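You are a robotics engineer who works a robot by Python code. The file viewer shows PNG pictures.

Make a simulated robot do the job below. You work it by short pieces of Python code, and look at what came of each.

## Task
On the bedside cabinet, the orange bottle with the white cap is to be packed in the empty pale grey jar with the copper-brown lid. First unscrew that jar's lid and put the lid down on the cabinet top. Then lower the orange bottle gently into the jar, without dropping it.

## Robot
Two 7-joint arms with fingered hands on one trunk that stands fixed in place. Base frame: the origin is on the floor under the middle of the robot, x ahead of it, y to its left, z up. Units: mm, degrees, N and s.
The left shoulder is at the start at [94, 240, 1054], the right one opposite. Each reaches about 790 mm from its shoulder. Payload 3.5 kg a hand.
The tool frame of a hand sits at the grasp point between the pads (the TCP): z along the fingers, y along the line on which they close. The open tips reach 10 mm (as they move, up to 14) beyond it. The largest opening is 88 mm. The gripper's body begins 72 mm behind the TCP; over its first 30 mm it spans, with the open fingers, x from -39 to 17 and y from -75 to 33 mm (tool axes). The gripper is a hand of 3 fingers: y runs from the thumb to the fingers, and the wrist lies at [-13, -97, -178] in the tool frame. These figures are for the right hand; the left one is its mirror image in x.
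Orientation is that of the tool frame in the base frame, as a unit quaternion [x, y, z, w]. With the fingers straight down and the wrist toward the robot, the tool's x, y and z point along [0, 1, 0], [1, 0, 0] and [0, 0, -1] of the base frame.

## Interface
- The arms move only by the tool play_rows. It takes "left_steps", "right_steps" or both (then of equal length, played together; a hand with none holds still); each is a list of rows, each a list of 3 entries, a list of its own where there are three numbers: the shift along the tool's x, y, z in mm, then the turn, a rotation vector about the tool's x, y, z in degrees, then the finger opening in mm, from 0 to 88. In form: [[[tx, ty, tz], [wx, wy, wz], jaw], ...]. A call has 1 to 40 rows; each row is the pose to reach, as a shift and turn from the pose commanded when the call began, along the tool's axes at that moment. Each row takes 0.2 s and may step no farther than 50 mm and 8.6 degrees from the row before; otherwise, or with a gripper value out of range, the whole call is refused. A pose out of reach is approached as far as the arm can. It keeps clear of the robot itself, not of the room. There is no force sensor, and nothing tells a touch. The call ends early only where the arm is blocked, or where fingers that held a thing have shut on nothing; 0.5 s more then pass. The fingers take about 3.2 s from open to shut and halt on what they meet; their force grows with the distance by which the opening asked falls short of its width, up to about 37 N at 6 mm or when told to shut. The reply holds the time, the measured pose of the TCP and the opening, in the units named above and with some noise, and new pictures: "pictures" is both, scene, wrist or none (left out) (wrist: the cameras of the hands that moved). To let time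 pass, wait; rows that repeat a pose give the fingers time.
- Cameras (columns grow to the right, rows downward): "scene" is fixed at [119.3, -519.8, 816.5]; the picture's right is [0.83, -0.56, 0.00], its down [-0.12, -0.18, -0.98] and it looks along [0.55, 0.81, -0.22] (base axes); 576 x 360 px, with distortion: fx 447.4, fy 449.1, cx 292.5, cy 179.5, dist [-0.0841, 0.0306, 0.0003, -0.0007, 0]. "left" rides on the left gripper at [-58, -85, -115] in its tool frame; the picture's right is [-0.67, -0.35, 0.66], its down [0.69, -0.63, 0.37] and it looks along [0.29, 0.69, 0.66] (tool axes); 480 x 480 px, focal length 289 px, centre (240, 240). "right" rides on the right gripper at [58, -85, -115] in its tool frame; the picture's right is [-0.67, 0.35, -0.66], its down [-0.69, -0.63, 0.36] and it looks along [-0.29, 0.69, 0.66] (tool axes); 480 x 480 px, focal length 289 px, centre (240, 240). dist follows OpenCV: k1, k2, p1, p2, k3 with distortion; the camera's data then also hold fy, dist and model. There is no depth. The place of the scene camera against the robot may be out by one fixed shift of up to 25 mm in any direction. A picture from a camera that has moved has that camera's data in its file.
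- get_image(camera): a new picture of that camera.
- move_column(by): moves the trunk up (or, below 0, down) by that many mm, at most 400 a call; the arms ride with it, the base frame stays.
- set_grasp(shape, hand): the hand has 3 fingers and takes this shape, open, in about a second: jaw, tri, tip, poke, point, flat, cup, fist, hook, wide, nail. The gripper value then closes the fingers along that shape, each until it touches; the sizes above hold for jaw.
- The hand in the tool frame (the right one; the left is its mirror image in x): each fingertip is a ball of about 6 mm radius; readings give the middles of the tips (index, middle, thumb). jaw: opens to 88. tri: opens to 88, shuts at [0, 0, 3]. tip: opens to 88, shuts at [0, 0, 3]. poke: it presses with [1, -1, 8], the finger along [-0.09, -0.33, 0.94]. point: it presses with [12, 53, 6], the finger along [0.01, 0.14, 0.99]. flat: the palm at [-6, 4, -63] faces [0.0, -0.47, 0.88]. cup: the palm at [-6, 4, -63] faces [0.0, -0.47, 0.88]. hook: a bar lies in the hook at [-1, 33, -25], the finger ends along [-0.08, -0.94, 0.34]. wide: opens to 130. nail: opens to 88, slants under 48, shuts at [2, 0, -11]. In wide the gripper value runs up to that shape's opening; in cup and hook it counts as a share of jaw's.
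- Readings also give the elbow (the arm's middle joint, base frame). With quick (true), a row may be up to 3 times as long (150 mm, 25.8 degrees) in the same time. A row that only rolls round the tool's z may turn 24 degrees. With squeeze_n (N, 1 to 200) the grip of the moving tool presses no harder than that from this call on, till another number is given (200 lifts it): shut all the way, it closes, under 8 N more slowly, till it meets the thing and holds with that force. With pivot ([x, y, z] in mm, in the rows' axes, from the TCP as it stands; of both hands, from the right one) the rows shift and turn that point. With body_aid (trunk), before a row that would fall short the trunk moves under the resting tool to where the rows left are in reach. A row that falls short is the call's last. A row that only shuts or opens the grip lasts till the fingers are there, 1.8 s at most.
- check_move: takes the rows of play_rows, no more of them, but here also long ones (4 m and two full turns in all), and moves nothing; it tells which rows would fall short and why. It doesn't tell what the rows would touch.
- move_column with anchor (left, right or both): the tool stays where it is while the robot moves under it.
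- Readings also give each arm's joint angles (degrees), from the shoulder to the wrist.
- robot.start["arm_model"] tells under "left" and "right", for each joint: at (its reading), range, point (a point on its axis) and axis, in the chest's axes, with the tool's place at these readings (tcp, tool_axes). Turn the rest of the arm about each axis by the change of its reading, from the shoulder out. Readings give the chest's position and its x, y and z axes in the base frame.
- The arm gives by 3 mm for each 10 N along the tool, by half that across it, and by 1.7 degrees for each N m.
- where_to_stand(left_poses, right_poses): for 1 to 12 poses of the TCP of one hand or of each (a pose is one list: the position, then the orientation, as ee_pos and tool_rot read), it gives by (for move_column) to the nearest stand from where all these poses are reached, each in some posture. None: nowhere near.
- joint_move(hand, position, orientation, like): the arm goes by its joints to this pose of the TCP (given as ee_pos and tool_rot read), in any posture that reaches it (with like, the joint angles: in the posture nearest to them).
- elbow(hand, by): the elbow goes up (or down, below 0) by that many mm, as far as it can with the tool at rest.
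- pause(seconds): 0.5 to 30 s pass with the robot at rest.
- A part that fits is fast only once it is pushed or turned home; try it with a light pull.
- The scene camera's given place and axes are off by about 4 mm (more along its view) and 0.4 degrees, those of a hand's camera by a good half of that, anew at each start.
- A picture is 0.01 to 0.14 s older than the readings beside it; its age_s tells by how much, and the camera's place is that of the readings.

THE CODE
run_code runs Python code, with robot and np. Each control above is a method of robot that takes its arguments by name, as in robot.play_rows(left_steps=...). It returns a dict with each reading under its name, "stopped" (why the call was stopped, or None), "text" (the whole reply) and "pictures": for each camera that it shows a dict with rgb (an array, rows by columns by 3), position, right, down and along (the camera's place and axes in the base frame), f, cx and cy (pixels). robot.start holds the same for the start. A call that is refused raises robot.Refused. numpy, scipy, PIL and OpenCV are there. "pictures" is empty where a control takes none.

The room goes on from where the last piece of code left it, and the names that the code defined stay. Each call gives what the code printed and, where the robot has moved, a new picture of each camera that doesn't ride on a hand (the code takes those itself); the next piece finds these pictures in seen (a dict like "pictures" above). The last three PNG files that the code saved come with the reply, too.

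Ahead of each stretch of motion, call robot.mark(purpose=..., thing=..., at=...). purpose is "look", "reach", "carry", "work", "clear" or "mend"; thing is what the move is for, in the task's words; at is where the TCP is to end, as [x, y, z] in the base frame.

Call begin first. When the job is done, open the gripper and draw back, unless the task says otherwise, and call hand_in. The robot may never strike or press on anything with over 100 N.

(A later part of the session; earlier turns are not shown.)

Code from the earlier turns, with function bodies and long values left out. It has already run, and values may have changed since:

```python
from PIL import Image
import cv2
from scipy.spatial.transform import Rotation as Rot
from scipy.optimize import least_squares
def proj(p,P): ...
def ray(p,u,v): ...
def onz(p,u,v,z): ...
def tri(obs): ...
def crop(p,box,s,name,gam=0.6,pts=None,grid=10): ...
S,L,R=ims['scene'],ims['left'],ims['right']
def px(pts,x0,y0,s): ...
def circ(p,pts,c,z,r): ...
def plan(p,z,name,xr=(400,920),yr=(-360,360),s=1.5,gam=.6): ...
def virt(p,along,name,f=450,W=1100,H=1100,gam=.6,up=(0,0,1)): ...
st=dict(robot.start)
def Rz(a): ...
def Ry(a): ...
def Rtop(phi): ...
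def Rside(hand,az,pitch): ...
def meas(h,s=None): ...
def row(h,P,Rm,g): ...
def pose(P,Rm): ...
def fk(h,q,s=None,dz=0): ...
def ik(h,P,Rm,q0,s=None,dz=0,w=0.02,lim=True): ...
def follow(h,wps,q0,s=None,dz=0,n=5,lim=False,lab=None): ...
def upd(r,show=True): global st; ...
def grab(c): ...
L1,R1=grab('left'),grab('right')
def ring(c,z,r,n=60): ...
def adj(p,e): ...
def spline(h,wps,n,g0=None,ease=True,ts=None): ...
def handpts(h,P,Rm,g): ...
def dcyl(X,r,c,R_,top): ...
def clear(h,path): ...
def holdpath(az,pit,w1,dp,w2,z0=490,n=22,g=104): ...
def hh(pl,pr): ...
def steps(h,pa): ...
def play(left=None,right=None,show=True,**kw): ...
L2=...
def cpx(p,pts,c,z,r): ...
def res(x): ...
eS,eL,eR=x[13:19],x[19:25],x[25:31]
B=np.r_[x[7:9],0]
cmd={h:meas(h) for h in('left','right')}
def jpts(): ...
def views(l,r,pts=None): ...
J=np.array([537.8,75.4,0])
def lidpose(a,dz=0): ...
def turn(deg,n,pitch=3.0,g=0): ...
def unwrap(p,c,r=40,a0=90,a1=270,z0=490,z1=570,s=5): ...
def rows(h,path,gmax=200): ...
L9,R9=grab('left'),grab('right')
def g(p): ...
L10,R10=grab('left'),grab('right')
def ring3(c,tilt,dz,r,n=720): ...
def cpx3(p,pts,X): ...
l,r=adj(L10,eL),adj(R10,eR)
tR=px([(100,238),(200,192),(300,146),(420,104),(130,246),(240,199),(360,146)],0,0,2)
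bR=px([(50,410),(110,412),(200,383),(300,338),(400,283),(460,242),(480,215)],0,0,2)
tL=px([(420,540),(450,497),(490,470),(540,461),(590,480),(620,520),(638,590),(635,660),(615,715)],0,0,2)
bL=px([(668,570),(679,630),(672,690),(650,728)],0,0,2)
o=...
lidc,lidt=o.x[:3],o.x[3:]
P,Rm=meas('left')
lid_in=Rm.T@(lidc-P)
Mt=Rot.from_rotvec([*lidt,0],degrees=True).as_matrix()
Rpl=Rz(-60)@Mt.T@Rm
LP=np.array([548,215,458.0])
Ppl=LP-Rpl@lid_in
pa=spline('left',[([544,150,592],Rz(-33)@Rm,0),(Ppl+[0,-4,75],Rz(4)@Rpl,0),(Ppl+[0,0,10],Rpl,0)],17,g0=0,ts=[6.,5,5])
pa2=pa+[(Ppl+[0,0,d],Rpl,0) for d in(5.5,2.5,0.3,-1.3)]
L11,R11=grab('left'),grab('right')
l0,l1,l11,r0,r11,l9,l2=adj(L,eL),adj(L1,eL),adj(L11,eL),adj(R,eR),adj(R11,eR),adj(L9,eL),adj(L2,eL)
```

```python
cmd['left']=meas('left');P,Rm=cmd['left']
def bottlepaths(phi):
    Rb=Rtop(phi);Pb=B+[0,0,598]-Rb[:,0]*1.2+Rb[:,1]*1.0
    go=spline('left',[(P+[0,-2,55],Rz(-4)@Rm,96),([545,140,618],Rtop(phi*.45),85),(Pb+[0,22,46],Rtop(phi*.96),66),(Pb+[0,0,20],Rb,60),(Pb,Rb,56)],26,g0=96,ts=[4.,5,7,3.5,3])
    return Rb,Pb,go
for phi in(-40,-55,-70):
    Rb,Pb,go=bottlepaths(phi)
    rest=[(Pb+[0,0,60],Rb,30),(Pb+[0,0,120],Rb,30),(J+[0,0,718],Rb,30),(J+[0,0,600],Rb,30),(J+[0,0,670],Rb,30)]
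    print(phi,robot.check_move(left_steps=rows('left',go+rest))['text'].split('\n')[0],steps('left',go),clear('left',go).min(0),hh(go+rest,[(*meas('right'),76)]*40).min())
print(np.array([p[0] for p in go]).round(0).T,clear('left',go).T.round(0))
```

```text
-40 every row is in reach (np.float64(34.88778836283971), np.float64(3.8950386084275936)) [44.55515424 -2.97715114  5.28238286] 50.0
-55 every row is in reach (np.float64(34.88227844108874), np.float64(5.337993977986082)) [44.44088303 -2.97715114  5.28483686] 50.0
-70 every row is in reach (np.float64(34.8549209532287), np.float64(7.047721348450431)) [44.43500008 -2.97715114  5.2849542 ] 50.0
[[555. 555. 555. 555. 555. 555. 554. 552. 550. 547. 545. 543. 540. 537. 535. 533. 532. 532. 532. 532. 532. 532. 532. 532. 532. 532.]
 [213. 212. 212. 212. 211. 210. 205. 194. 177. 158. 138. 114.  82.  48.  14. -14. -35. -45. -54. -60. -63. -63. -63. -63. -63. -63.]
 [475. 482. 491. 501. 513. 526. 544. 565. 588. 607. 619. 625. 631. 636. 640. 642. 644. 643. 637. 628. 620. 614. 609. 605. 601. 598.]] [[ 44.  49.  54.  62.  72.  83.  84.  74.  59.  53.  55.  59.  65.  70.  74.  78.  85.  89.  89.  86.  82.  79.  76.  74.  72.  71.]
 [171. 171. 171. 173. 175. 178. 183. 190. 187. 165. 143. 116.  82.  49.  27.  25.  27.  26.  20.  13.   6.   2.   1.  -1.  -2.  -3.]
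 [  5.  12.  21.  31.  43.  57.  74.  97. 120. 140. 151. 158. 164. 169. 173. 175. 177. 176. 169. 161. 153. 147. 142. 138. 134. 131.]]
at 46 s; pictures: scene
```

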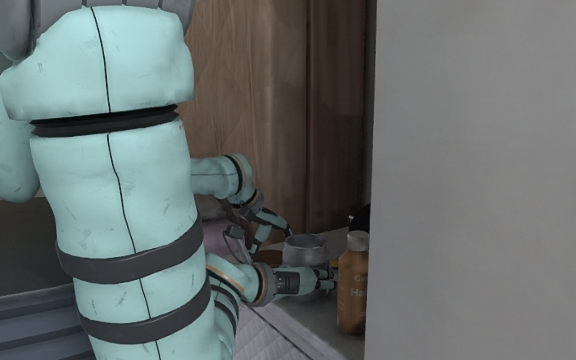

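```python
robot.mark(purpose='clear',thing='copper-brown lid',at=[float(v) for v in P+[0,0,-1]])
play(left=[(P+[0,0,-1.2],Rm,0),(P+[0,0,-1.2],Rm,98)],show=False)
L12=grab('left');crop(L12,(160,190,380,440),4,'d.png')
print(st['left_fingertips'])
Rb,Pb,go=bottlepaths(-60)
t=robot.check_move(left_steps=rows('left',go))['text'];assert t.startswith('every'),t
robot.mark(purpose='reach',thing='orange bottle with the white cap',at=[float(v) for v in Pb])
play(left=go)
L13,R13=grab('left'),grab('right')
S13=views(L13,R13,np.r_[ring(J,554,34),ring(B,459.2,26.9),ring(B,606.4,15.3),ring(B,585.5,15.3)])
```

```text
left err [-2.8  0.8 -1.7] [-0.1  0.2  0.1] grip 98.2
stopped None
[[-5.0, 51.6, 0.7], [8.6, 56.9, 0.0], [-1.0, -55.3, -2.1]]
clock: 53.0
left_ee_pos: [530.1, -63.8, 595.5]
left_tool_rot: [0.966, 0.26, -0.003, -0.002]
left_grip_width: 55.9
left_shape: wide
left_fingertips: [[-5.3, 34.2, 5.0], [8.8, 33.5, 3.2], [-0.3, -34.6, 2.2]]
left_joint angles: [70.2, 24.6, -44.9, 106.6, 67.4, -91.6, 40.0]
left_elbow: [391.4, 279.7, 685.4]
right_ee_pos: [538.3, 71.7, 488.4]
right_tool_rot: [0.77, 0.321, 0.511, -0.21]
right_grip_width: 76.9
right_shape: wide
right_fingertips: [[4.7, 41.1, 4.1], [-8.9, 40.8, 5.4], [1.0, -44.0, 3.2]]
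right_joint angles: [34.1, 4.4, -50.1, 87.6, -47.2, -64.6, 172.3]
right_elbow: [199.6, -222.0, 583.1]
left joints allow a turn about the tool's z of: [260.0, -90.0]
trunk travel left (down, up): [-16.0, 438.0]
chest position: [119.1, 0.2, 904.7]
chest axes: [[0.8749, -0.0001, -0.4844], [0.0, 1.0, -0.0002], [0.4844, 0.0002, 0.8749]]
left err [-2.4 -0.9 -2.5] [0.1 0.4 0.1] grip 55.9
stopped None
at 53 s; pictures: scene, a.png, b.png, c.png
```

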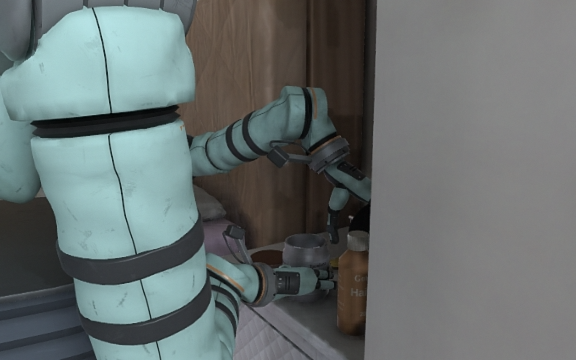

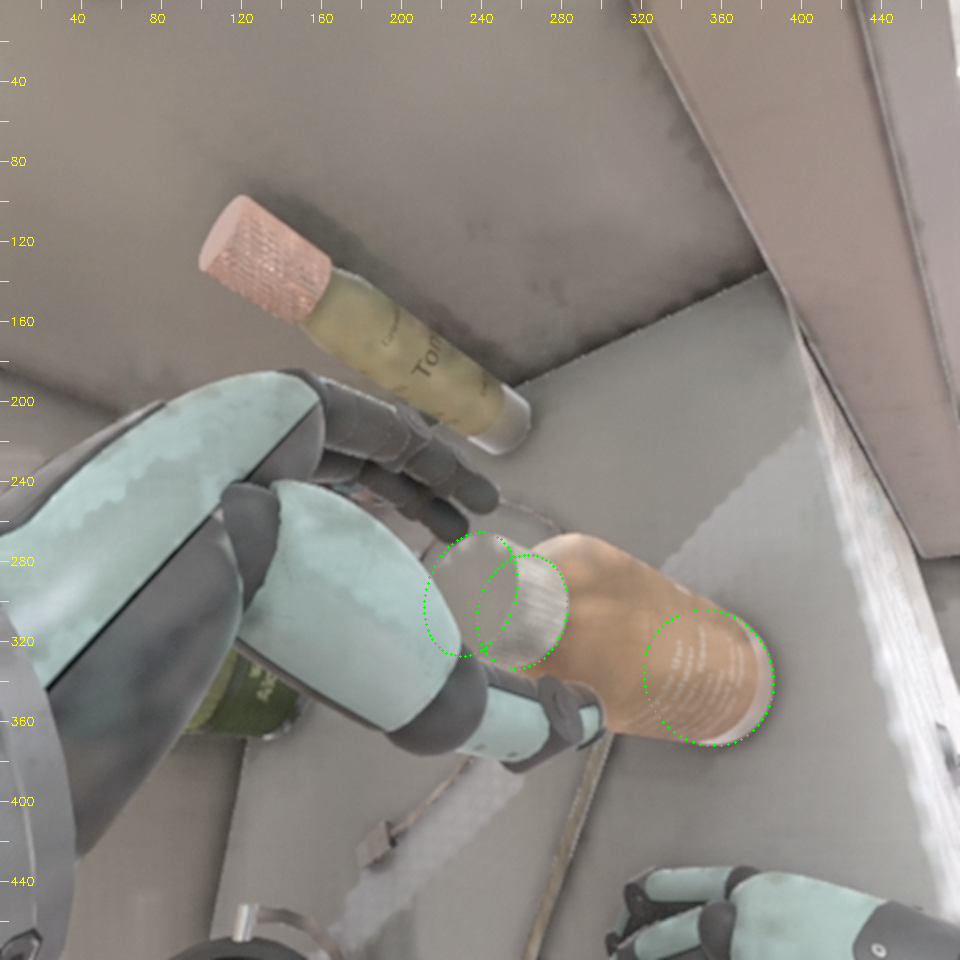

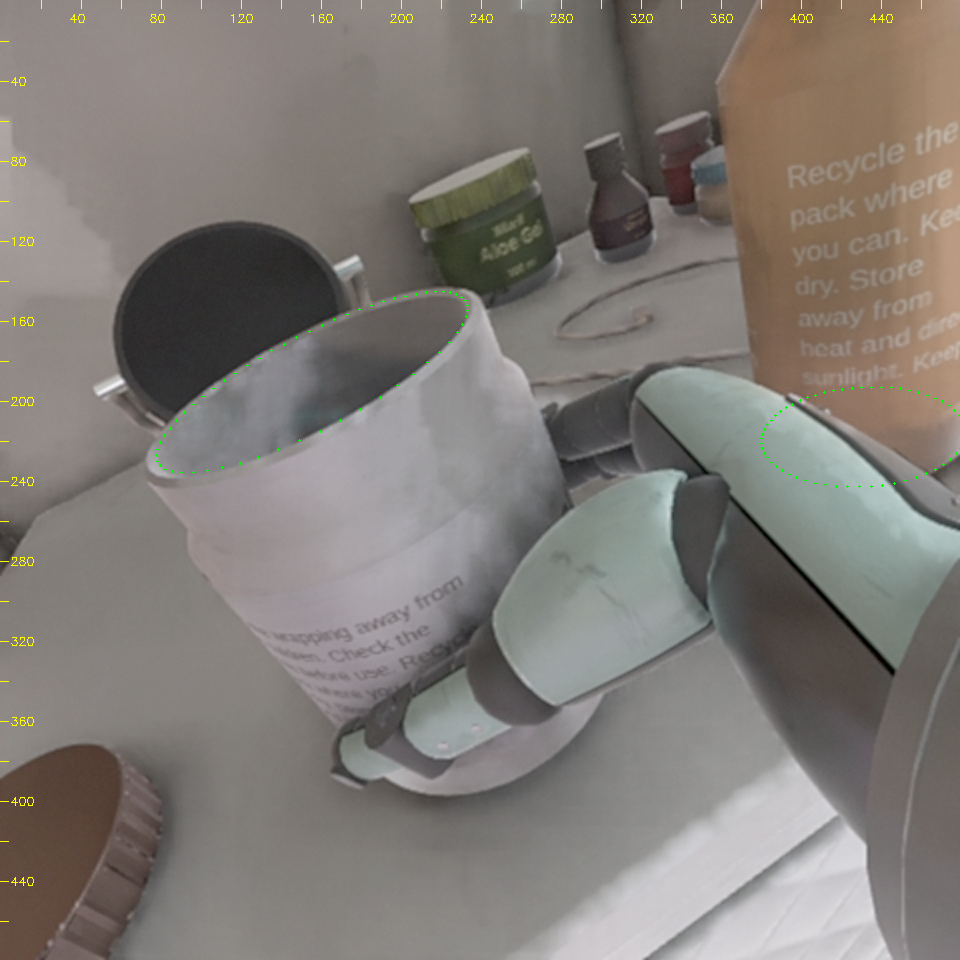

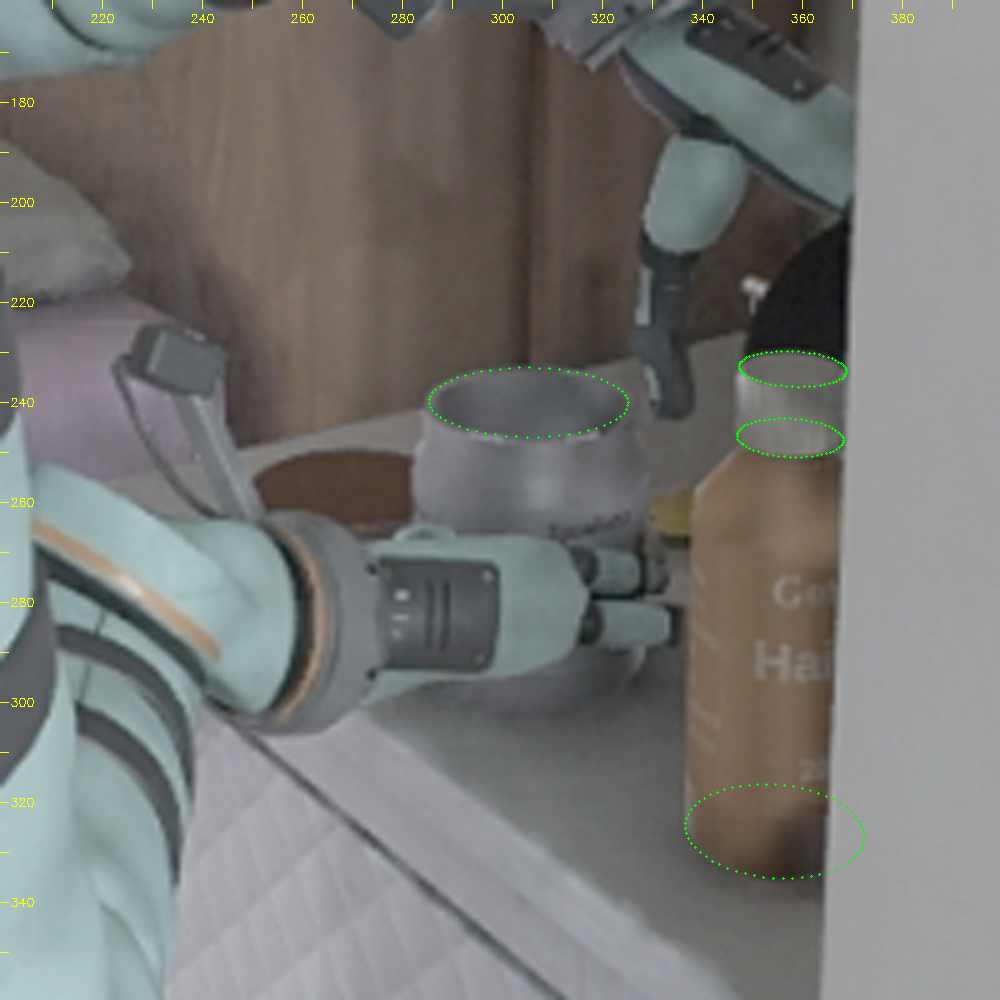

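```python
cmd['left']=(meas('left')[0],Rb)
Pg=Pb+[0,0,.5]
robot.mark(purpose='reach',thing='orange bottle with the white cap',at=[float(v) for v in Pg])
play(left=[(Pg,Rb,50),(Pg,Rb,0)],squeeze_n=25)
L14,R14=grab('left'),grab('right');st14=dict(st)
S14=views(L14,R14,np.r_[ring(J,554,34),ring(B,459.2,26.9),ring(B,606.4,15.3),ring(B,585.5,15.3)])
```

```text
clock: 55.2
left_ee_pos: [533.2, -63.2, 598.6]
left_tool_rot: [0.966, 0.26, -0.002, -0.003]
left_grip_width: 18.8
left_shape: wide
left_fingertips: [[-7.1, 15.0, 3.7], [8.4, 14.8, 2.7], [1.1, -19.3, 3.2]]
left_joint angles: [70.7, 24.8, -44.6, 106.4, 68.0, -91.8, 40.0]
left_elbow: [394.1, 278.2, 688.8]
right_ee_pos: [538.3, 71.7, 488.4]
right_tool_rot: [0.77, 0.321, 0.511, -0.21]
right_grip_width: 76.8
right_shape: wide
right_fingertips: [[4.7, 41.1, 4.1], [-8.9, 40.8, 5.4], [1.0, -44.0, 3.2]]
right_joint angles: [34.1, 4.4, -50.1, 87.6, -47.2, -64.6, 172.3]
right_elbow: [199.6, -222.0, 583.1]
left joints allow a turn about the tool's z of: [260.0, -90.0]
trunk travel left (down, up): [-16.0, 438.0]
chest position: [119.2, 0.2, 904.7]
chest axes: [[0.8748, -0.0001, -0.4844], [0.0, 1.0, -0.0002], [0.4844, 0.0002, 0.8748]]
left err [ 0.7 -0.3  0.1] [0.3 0.3 0.1] grip 18.8
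stopped None
at 55 s; pictures: scene, a.png, b.png, c.png
```

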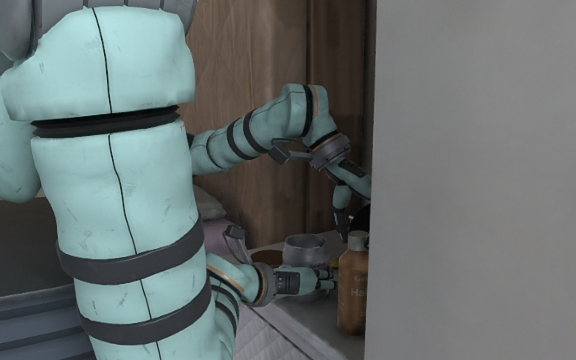

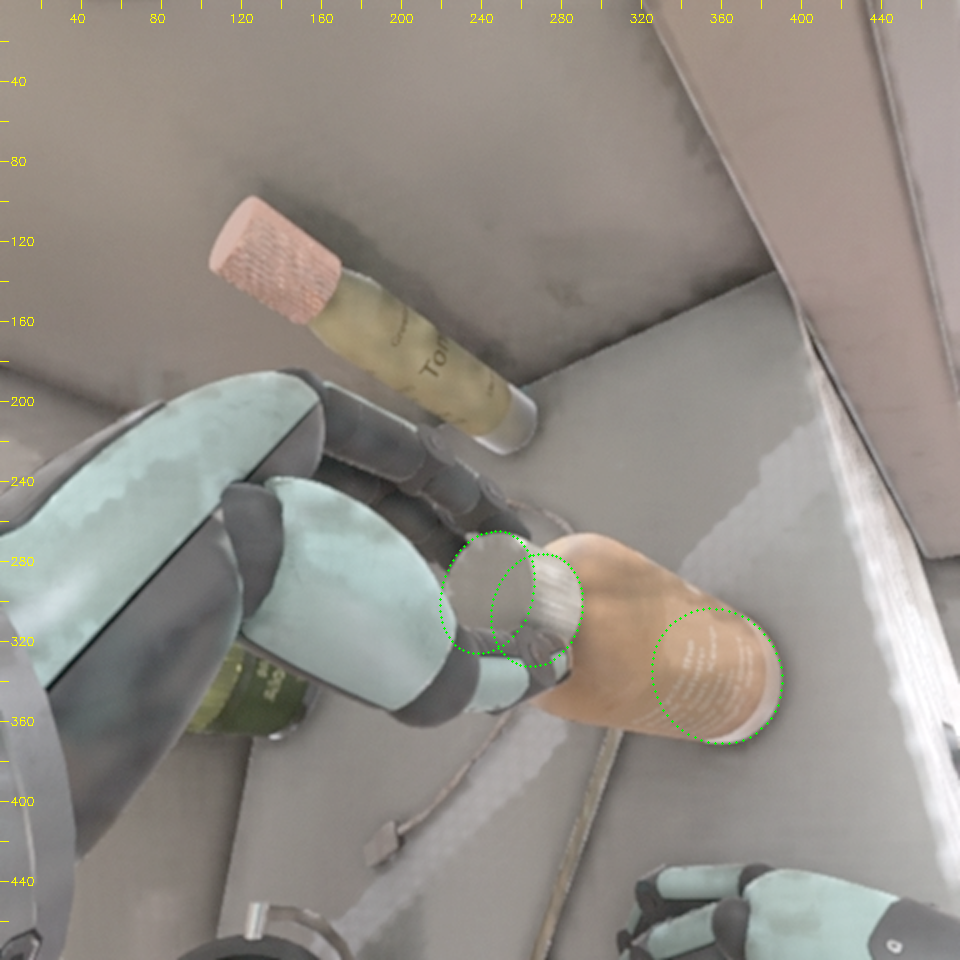

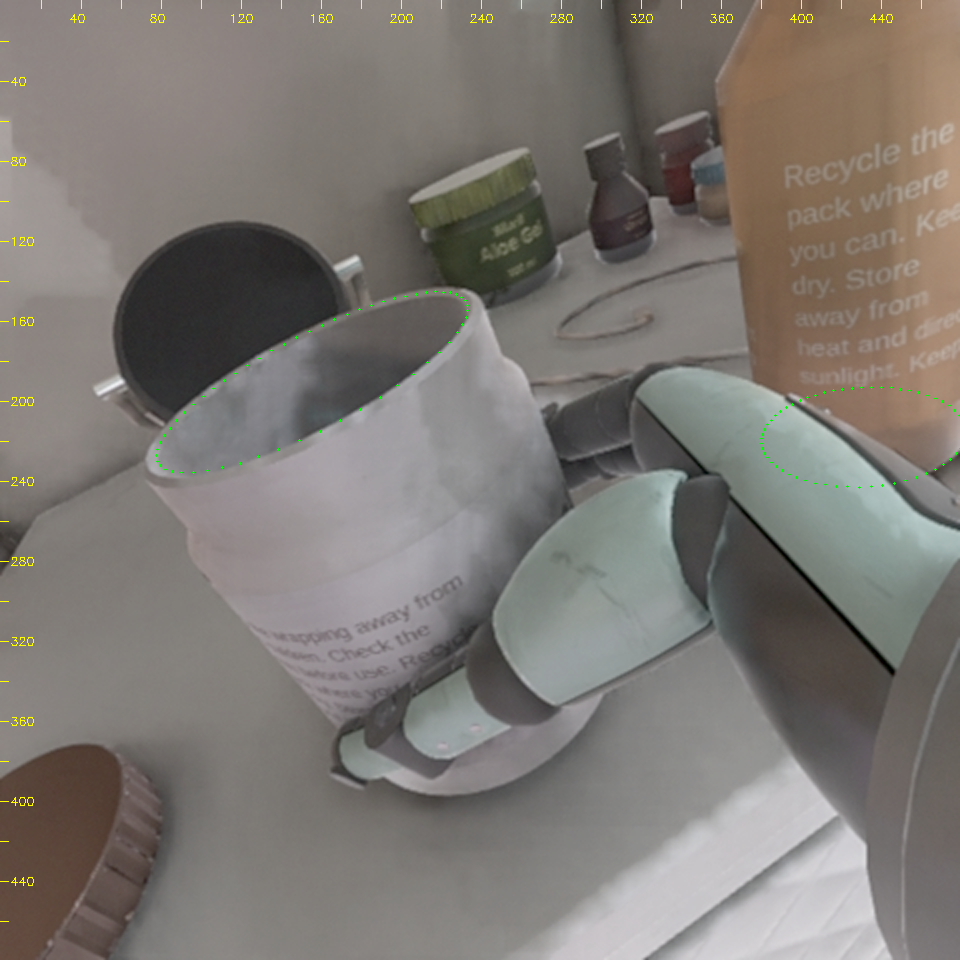

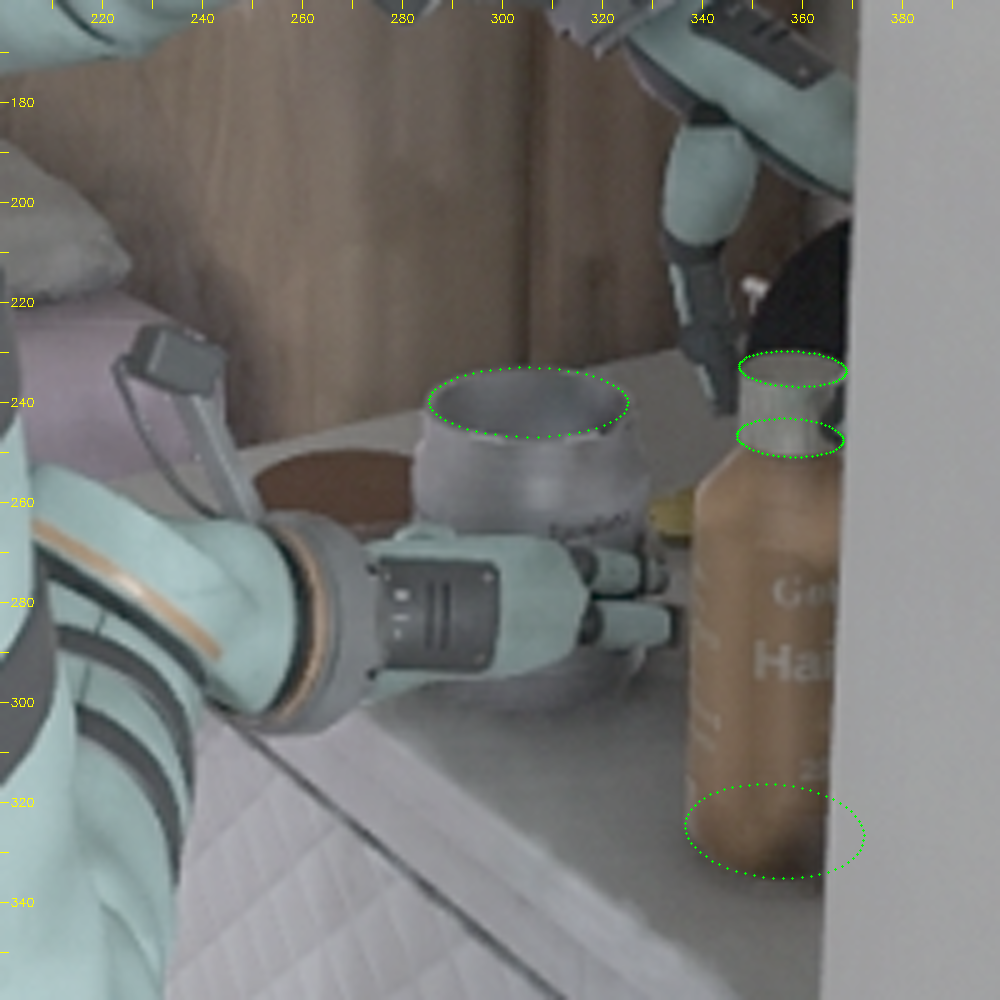

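```python
P=meas('left')[0];cmd['left']=(P,Rb);off=P-B;off[2]=0
Pj=J+off
pa=spline('left',[(P+[0,0,12],Rb,0),(P+[0,2,85],Rb,0),(P+[1,45,121],Rb,0),(Pj+[0,-12,719],Rb,0),(Pj+[0,0,711],Rb,0)],22,g0=0,ts=[2.,5,4,6,3])
t=robot.check_move(left_steps=rows('left',pa))['text'];assert t.startswith('every'),t
print(np.array([p[0] for p in pa]).round(0).T)
robot.mark(purpose='carry',thing='orange bottle with the white cap',at=[float(v) for v in Pj+[0,0,602]])
play(left=pa)
L15,R15=grab('left'),grab('right')
Pn=meas('left')[0];c=Pn-off;dz=Pn[2]-P[2]
S15=views(L15,R15,np.r_[ring(J,554,34),ring(c,459.2+dz,26.9),ring(c,606.4+dz,15.3),ring(c,585.5+dz,15.3)])
```

```text
[[533. 533. 533. 533. 533. 533. 533. 533. 533. 533. 534. 534. 535. 536. 537. 537. 538. 538. 538. 538. 538. 538.]
 [-63. -63. -63. -63. -63. -63. -62. -61. -58. -47. -31. -17.  -1.  16.  33.  47.  57.  63.  68.  71.  73.  74.]
 [601. 604. 610. 618. 630. 646. 663. 679. 692. 706. 716. 720. 720. 720. 719. 719. 719. 719. 717. 715. 713. 711.]]
clock: 60.1
left_ee_pos: [538.7, 73.8, 713.1]
left_tool_rot: [0.966, 0.26, -0.003, -0.002]
left_grip_width: 16.8
left_shape: wide
left_fingertips: [[0.3, 15.5, 3.6], [10.2, 13.3, 3.0], [-5.0, -19.9, 2.9]]
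left_joint angles: [71.6, 47.9, -26.7, 122.6, 98.3, -103.0, 42.4]
left_elbow: [394.7, 388.8, 753.5]
right_ee_pos: [538.3, 71.9, 488.3]
right_tool_rot: [0.769, 0.321, 0.511, -0.209]
right_grip_width: 76.8
right_shape: wide
right_fingertips: [[4.7, 41.1, 4.1], [-8.9, 40.8, 5.4], [1.0, -44.0, 3.2]]
right_joint angles: [34.1, 4.4, -50.1, 87.6, -47.2, -64.7, 172.2]
right_elbow: [199.6, -222.0, 583.1]
left joints allow a turn about the tool's z of: [100.0, -80.0]
trunk travel left (down, up): [-16.0, 438.0]
chest position: [119.3, 0.7, 904.6]
chest axes: [[0.8747, -0.0004, -0.4847], [0.0, 1.0, -0.0008], [0.4847, 0.0007, 0.8747]]
left err [0.8 0.2 2.1] [0.1 0.4 0.1] grip 16.8
stopped None
at 60 s; pictures: scene, a.png, b.png, c.png
```

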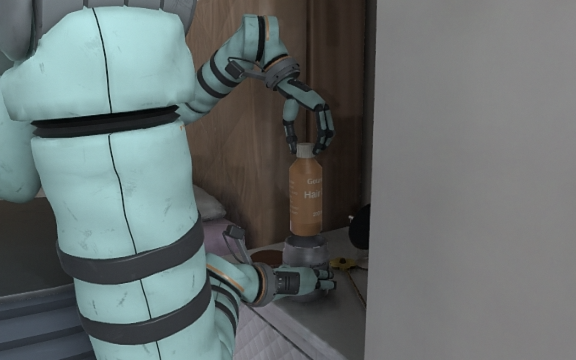

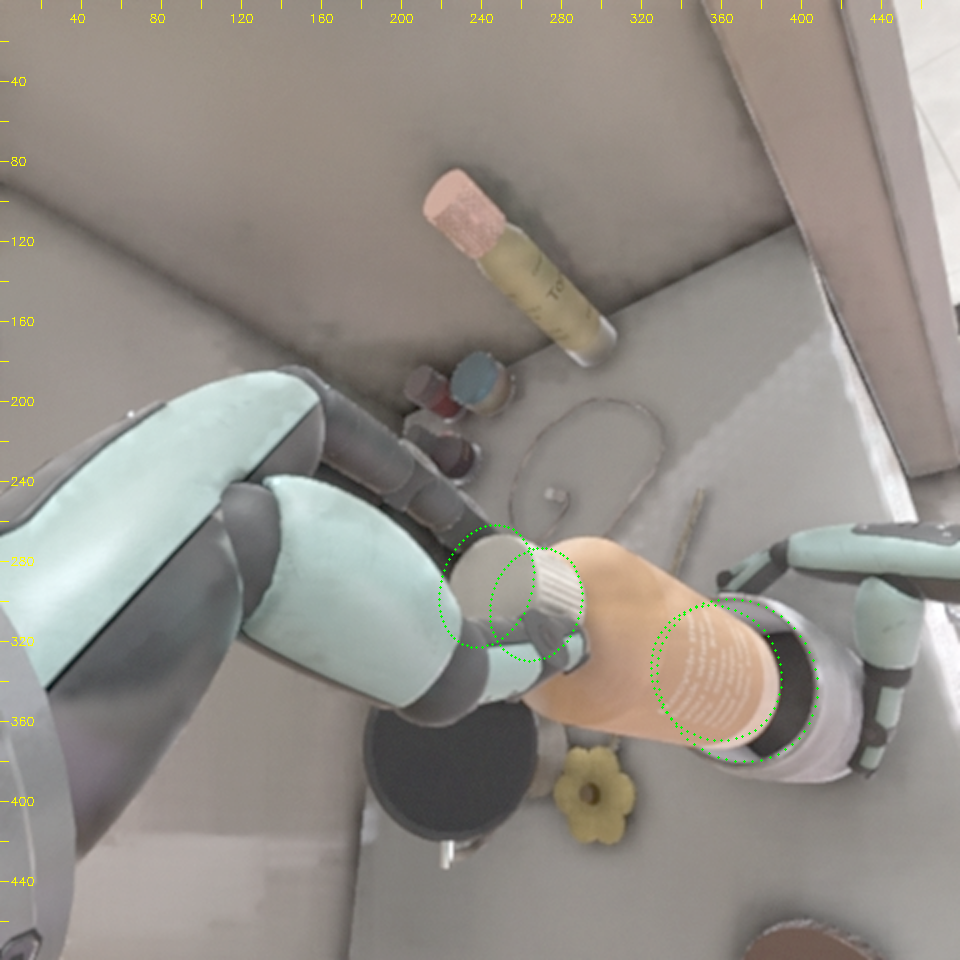

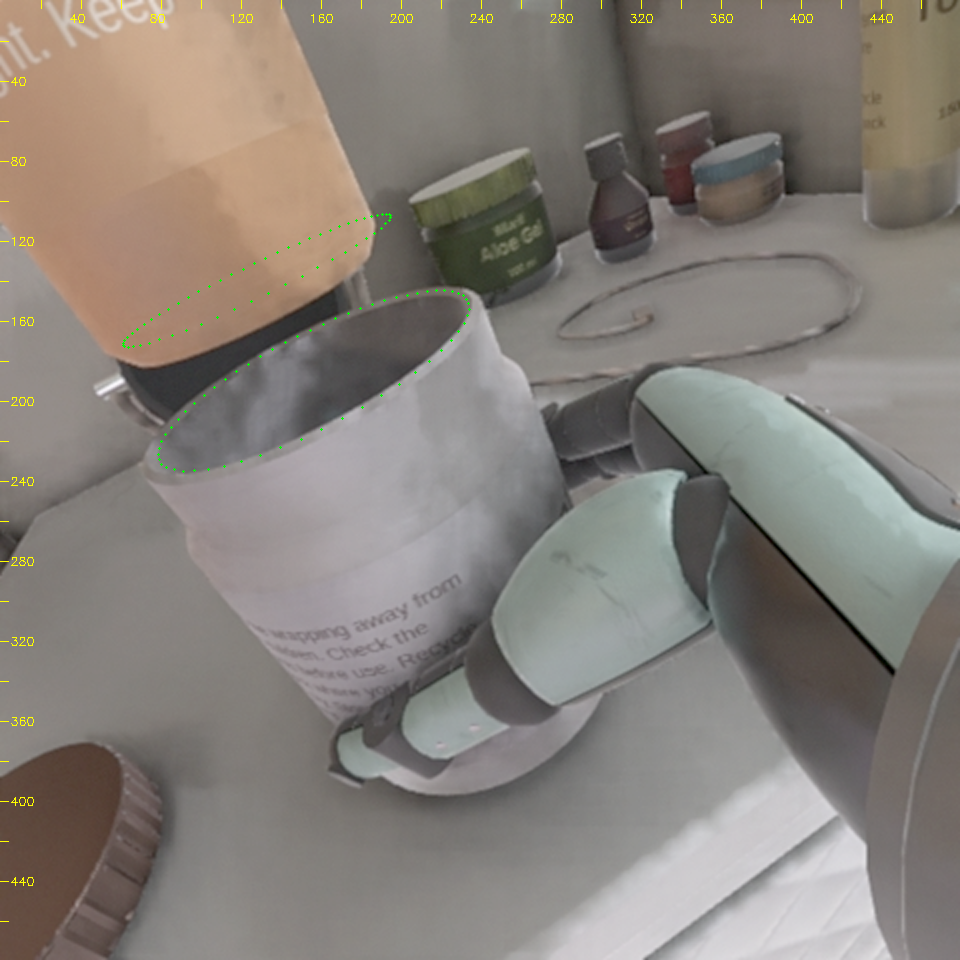

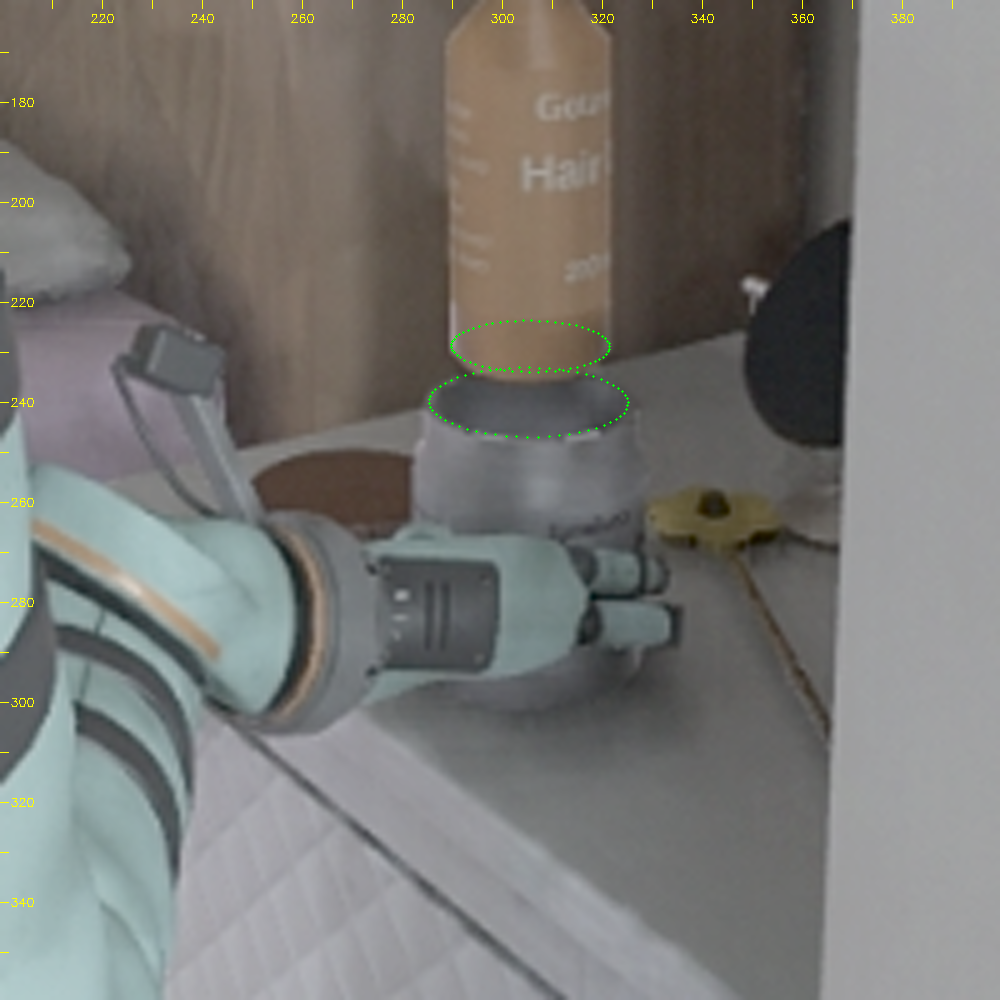

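```python
P=meas('left')[0];cmd['left']=(P,Rb)
Pd=np.array([P[0]-.6,P[1]-2.0,609.0])
pa=spline('left',[([Pd[0],Pd[1],P[2]-12],Rb,0),(Pd+[0,0,10],Rb,0),(Pd,Rb,0)],15,g0=0,ts=[2.,7,2])
t=robot.check_move(left_steps=rows('left',pa))['text'];assert t.startswith('every'),t
print(np.array([p[0] for p in pa]).round(0).T)
robot.mark(purpose='carry',thing='orange bottle with the white cap',at=[float(Pd[0]),float(Pd[1]),603.0])
play(left=pa,squeeze_n=17)
L16,R16=grab('left'),grab('right');st16=dict(st)
Pn=meas('left')[0];dz=Pn[2]-598.6
S16=views(L16,R16,np.r_[ring(J,554,34),ring(J,606.4+dz,15.3),ring(J,585.5+dz,15.3)])
```

```text
[[539. 538. 538. 538. 538. 538. 538. 538. 538. 538. 538. 538. 538. 538. 538.]
 [ 73.  72.  72.  72.  72.  72.  72.  72.  72.  72.  72.  72.  72.  72.  72.]
 [711. 708. 703. 698. 689. 678. 666. 653. 641. 630. 622. 617. 613. 611. 609.]]
clock: 63.4
left_ee_pos: [537.0, 73.4, 607.1]
left_tool_rot: [0.966, 0.26, -0.003, -0.002]
left_grip_width: 17.7
left_shape: wide
left_fingertips: [[-5.9, 13.4, 3.9], [8.9, 13.8, 3.3], [-0.7, -20.5, 3.5]]
left_joint angles: [56.7, 40.5, -27.8, 118.4, 81.0, -94.1, 27.7]
left_elbow: [343.4, 379.3, 682.1]
right_ee_pos: [538.3, 72.0, 488.3]
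right_tool_rot: [0.77, 0.321, 0.511, -0.21]
right_grip_width: 76.9
right_shape: wide
right_fingertips: [[4.7, 41.1, 4.1], [-8.9, 40.8, 5.4], [-1.1, -44.4, 3.4]]
right_joint angles: [34.1, 4.4, -50.0, 87.6, -47.2, -64.6, 172.2]
right_elbow: [201.5, -224.8, 583.3]
left joints allow a turn about the tool's z of: [260.0, -110.0]
trunk travel left (down, up): [-16.0, 438.0]
chest position: [119.2, 0.7, 904.5]
chest axes: [[0.8746, -0.0004, -0.4848], [0.0, 1.0, -0.0008], [0.4848, 0.0007, 0.8746]]
left err [-1.1  1.6 -1.9] [0.1 0.4 0.1] grip 17.7
stopped None
at 63 s; pictures: scene, a.png, b.png, c.png
```

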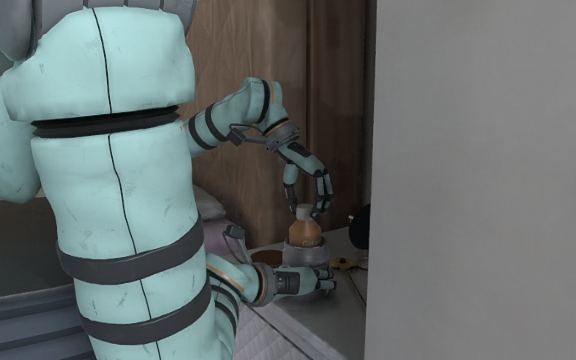

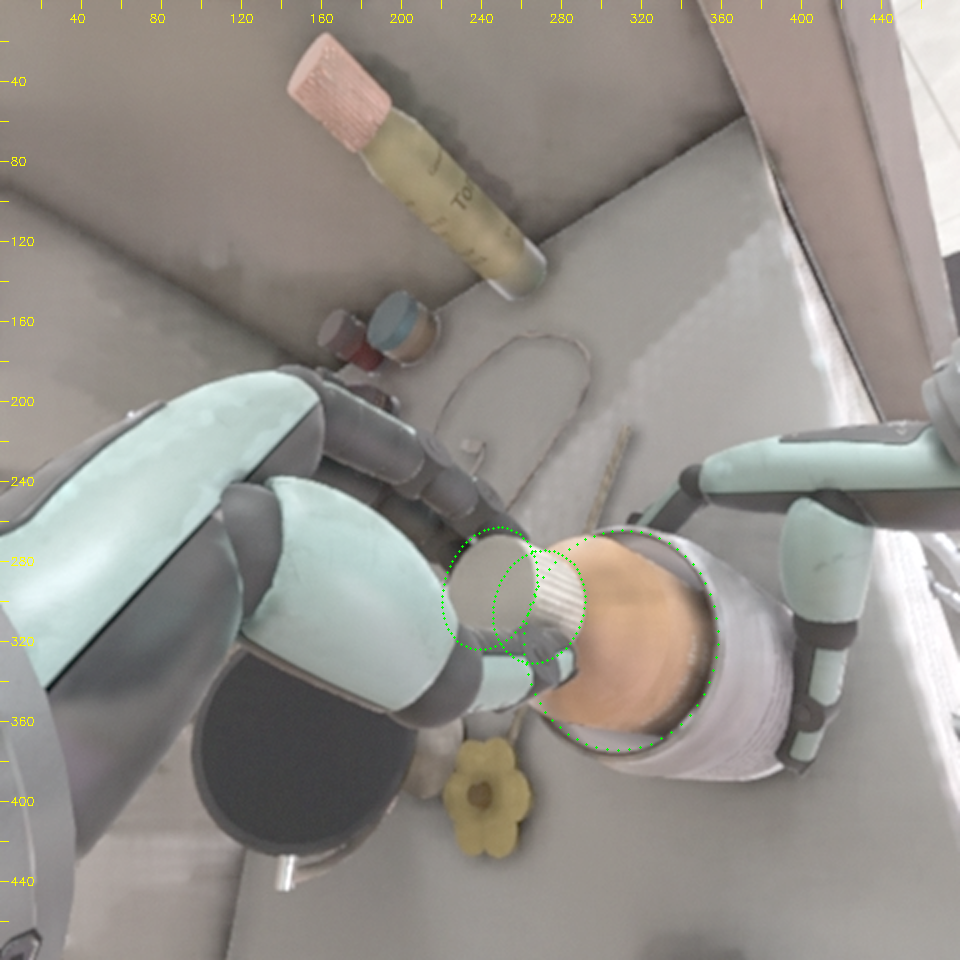

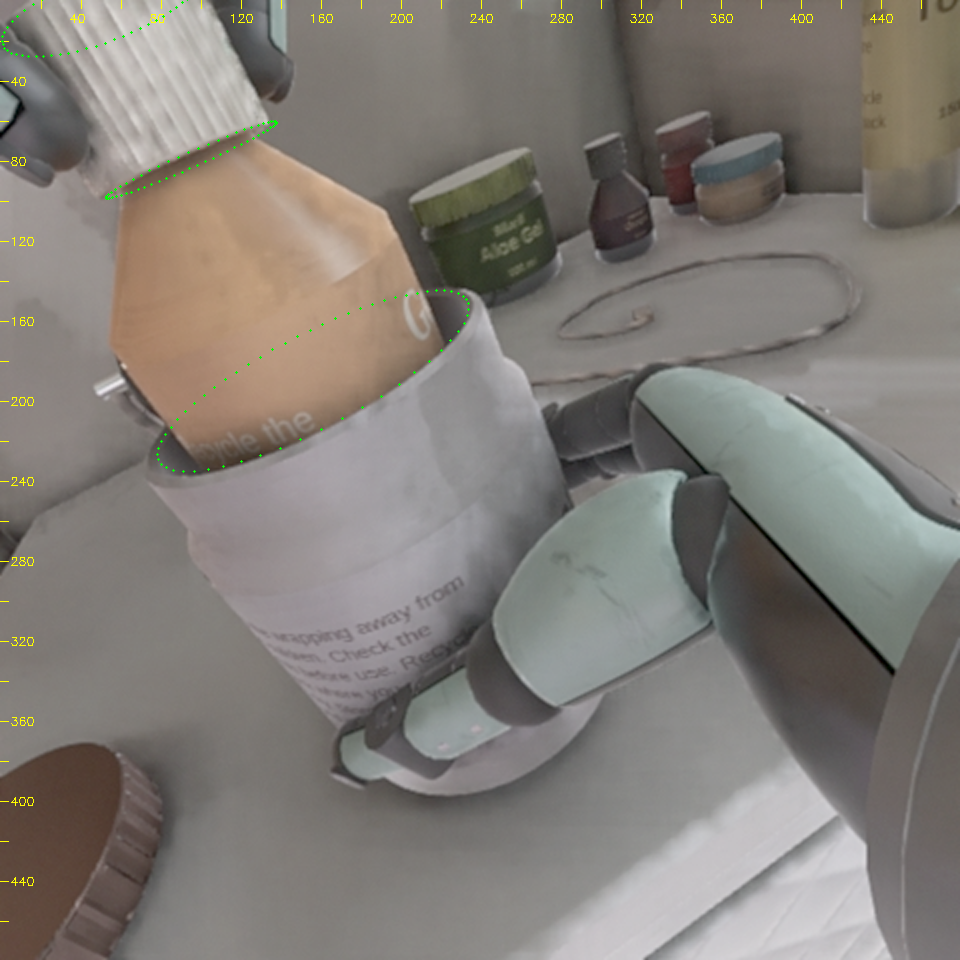

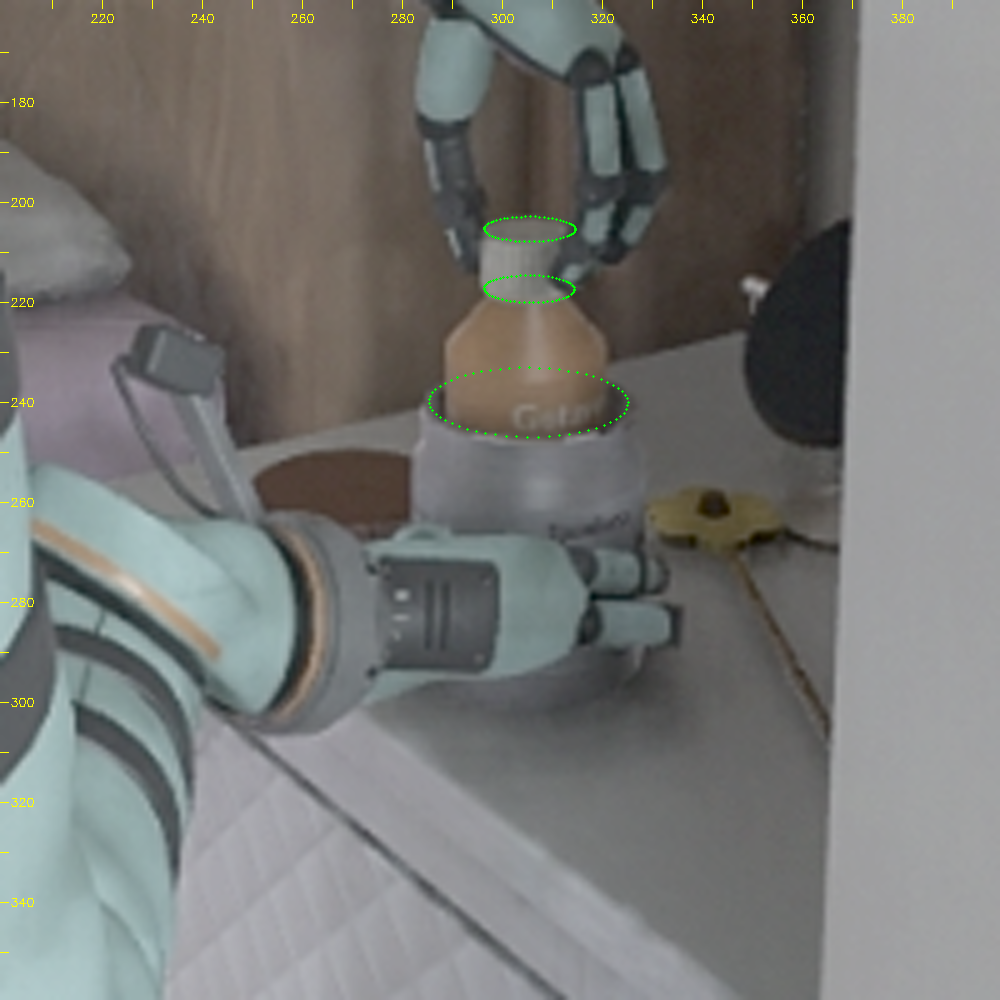

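```python
P=cmd['left'][0]
play(left=[(P+[0,0,-d],Rb,0) for d in(1.5,3,4.4,5.6,6.6)],show=False)
print(st['left_ee_pos'],st['left_fingertips'])
L17,R17=grab('left'),grab('right')
def flow(A,Bq,pts):
    p=np.array(pts,np.float32)[:,None];q,_,_=cv2.calcOpticalFlowPyrLK(g(A),g(Bq),p,None,winSize=(21,21),maxLevel=2);return (q-p)[:,0].round(1)
print('R',flow(R16,R17,[(56,170),(193,106),(128,68),(60,102),(143,45),(20,90)]),'px/mm',proj(R16,J+[0,0,579])-proj(R16,J+[0,0,580]))
print('L',flow(L16,L17,[(250,267),(292,300),(295,268)]))
a=np.dstack([g(R16),g(R17),g(R17)])[0:280,0:300];Image.fromarray(cv2.resize(a,None,fx=3.5,fy=3.5,interpolation=cv2.INTER_CUBIC)).save('a.png')
```

```text
left err [-0.4  0.2  2. ] [0.3 0.3 0.1] grip 17.7
stopped None
[537.7, 72.0, 604.4] [[-5.9, 13.4, 3.9], [8.9, 13.8, 3.3], [-0.7, -20.5, 3.5]]
R [[  5.2 -35.6]
 [  5.4   6.6]
 [  7.4   8.7]
 [  9.2   8.3]
 [  7.7  10.6]
 [ 13.1  11.5]] px/mm [[1.57710718 2.73302585]]
L [[-0.2 -0.3]
 [-1.5 -0.7]
 [-2.  -0.1]]
at 65 s; pictures: scene, a.png
```

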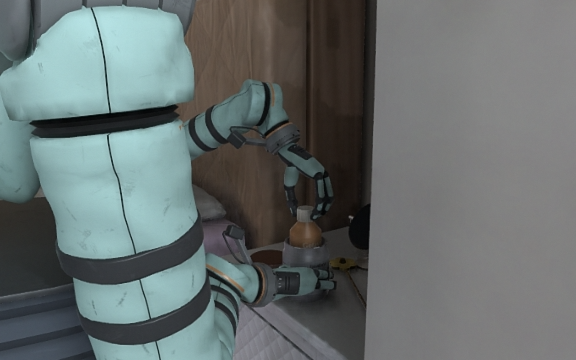

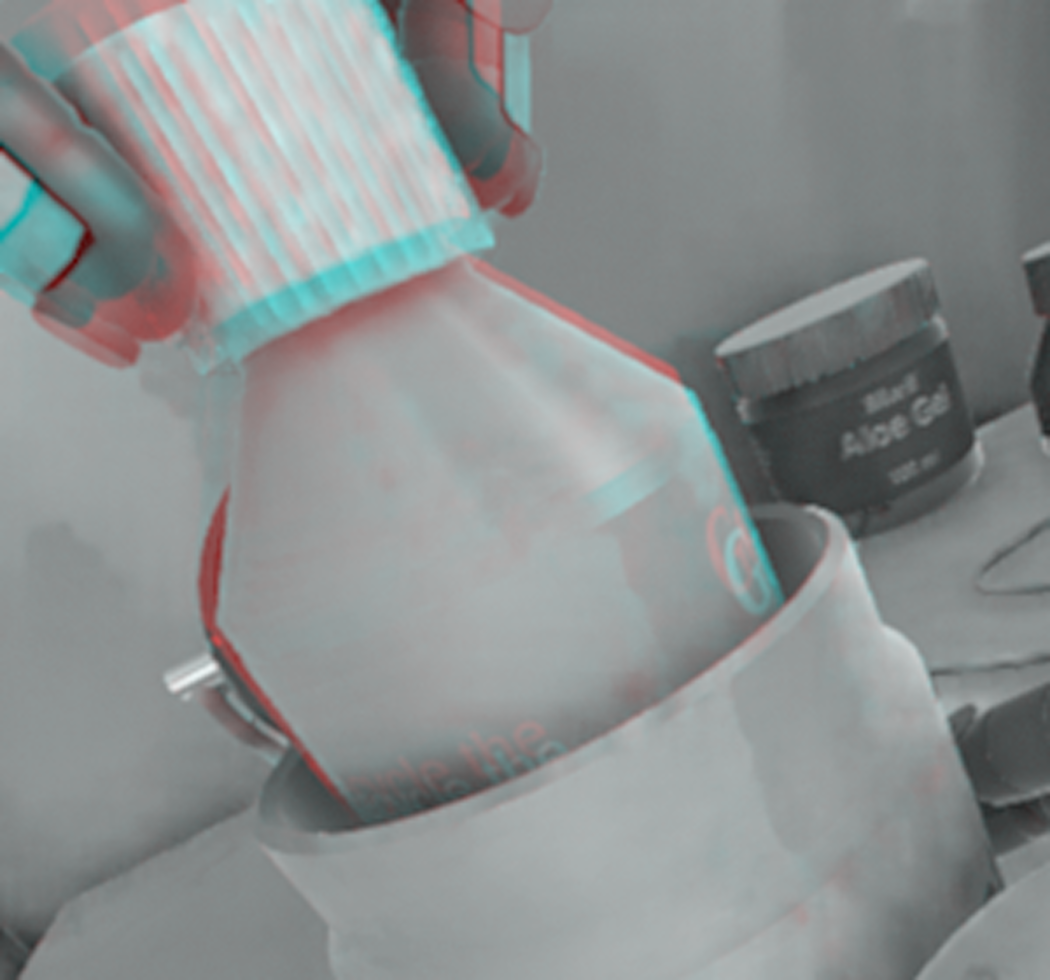

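```python
print(robot.check_move(left_steps=[[[0,0,0],[0,0,0],0]],right_steps=[[[0,0,0],[0,0,0],0]])['text'])
for h in cmd:
    P,Rm=meas(h);print(h,(P+np.array(st[h+'_fingertips'])@Rm.T).round(1).tolist())
Pr,Rr=cmd['right']
outR=spline('right',[(Pr+[-27,-12,14],Rside('right',45,27),108),([463,45,548],Rside('right',45,39),104),([435,20,565],Rside('right',43,48),96)],16,g0=108,ts=[4.,5,3])
Pl=cmd['left'][0]
outL=spline('left',[(Pl+[0,0,42],Rb,66),([510,170,690],Rtop(-45),80)],16,g0=62,ts=[5.,9])
print(robot.check_move(left_steps=rows('left',outL),right_steps=rows('right',outR))['text'],clear('right',outR).T.round(0)[[0,2]],hh(outL,outR))
```

```text
every row is in reach
left fingertips at the last pose, as now bent (base frame): [[540.0, 57.0, 597.0], [553.0, 64.0, 598.0], [527.0, 89.0, 598.0]]
right fingertips at the last pose, as now bent (base frame): [[572.0, 47.0, 491.0], [569.0, 43.0, 478.0], [509.0, 105.0, 486.0]]
left [[539.3, 57.5, 600.4], [552.3, 64.5, 601.0], [526.8, 89.4, 601.0]]
right [[571.3, 46.8, 491.2], [568.3, 44.0, 478.2], [508.8, 105.1, 485.6]]
every row is in reach
left fingertips at the last pose, as now bent (base frame): [[516.0, 156.0, 685.0], [526.0, 166.0, 686.0], [495.0, 183.0, 687.0]]
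right fingertips at the last pose, as now bent (base frame): [[469.0, -6.0, 565.0], [462.0, -13.0, 555.0], [407.0, 52.0, 561.0]] [[11. 12. 11. 10. 10. 10. 11. 12. 15. 19. 25. 32. 41. 50. 58. 64.]
 [15. 16. 18. 21. 24. 29. 36. 45. 55. 65. 73. 78. 83. 87. 90. 92.]] [ 73.  79.  85.  91.  96. 101. 104. 107. 110. 115. 117. 120. 124. 129. 134. 139.]
at 65 s; pictures: scene
```

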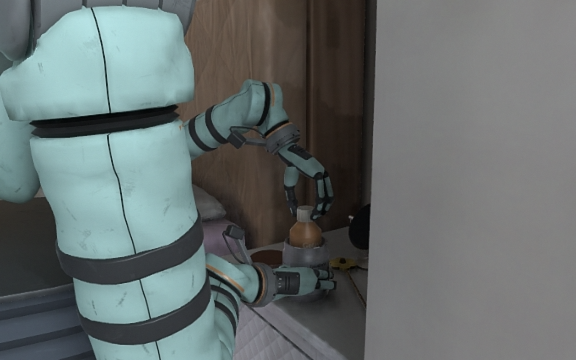

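```python
robot.mark(purpose='clear',thing='orange bottle and pale grey jar',at=[510,170,690])
play(left=[(Pl+[0,0,2],Rb,0),(Pl+[0,0,2],Rb,60)],right=[(Pr,Rr,0),(Pr,Rr,108)],show=False)
print(st['left_fingertips'],st['right_fingertips'])
R18=grab('right');print('bottle shift on release',flow(R17,R18,[(198,113),(135,76),(69,110)]))
assert st['left_grip_width']>48 and st['right_grip_width']>98
outL=spline('left',[(Pl+[0,0,42],Rb,66),([510,170,690],Rtop(-45),80)],16,g0=60,ts=[5.,9])
play(left=outL,right=outR)
L19,R19=grab('left'),grab('right')
S19=views(L19,R19,np.r_[ring(J,554,34),ring(J,611,15.3),ring(J,459.2,40.1)])
```

```text
left err [-0.2  0.7 -0.5] [0.1 0.4 0.1] grip 60.1
right err [ 1.4 -0.5  0.1] [-0.3 -0.2  0.1] grip 108.7
stopped None
[[-6.4, 36.0, 3.9], [9.1, 36.7, 2.0], [0.0, -36.4, 2.2]] [[5.8, 58.7, -4.1], [-8.4, 60.3, -1.8], [-0.3, -59.6, -4.4]]
bottle shift on release [[-1.4  0.8]
 [-1.5  1.3]
 [-1.6  1.4]]
clock: 70.8
left_ee_pos: [511.3, 169.3, 688.6]
left_tool_rot: [0.925, 0.381, 0.002, -0.002]
left_grip_width: 78.3
left_shape: wide
left_fingertips: [[-4.8, 45.7, 2.7], [9.1, 45.5, 3.4], [0.0, -46.7, 2.7]]
left_joint angles: [51.1, 59.9, -12.1, 134.6, 94.1, -99.3, 47.1]
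left_elbow: [308.7, 462.6, 745.5]
right_ee_pos: [436.5, 19.4, 563.2]
right_tool_rot: [0.867, 0.344, 0.336, -0.129]
right_grip_width: 93.3
right_shape: wide
right_fingertips: [[5.1, 52.9, -0.2], [-8.4, 54.0, 0.8], [0.8, -53.6, 0.6]]
right_joint angles: [28.7, 8.0, -58.2, 123.2, -10.8, -114.6, 152.1]
right_elbow: [171.9, -246.1, 582.2]
left joints allow a turn about the tool's z of: [110.0, -70.0]
right joints allow a turn about the tool's z of: [0.0, -230.0]
trunk travel left (down, up): [-16.0, 438.0]
chest position: [119.4, 1.1, 904.1]
chest axes: [[0.8747, -0.0005, -0.4848], [0.0, 1.0, -0.001], [0.4848, 0.0009, 0.8746]]
left err [ 1.3 -0.7 -1.4] [ 0.3 -0.1 -0.2] grip 78.3
right err [ 1.5 -0.6 -1.8] [-0.2 -0.4  0.1] grip 93.3
stopped None
at 71 s; pictures: scene, a.png, b.png, c.png
```

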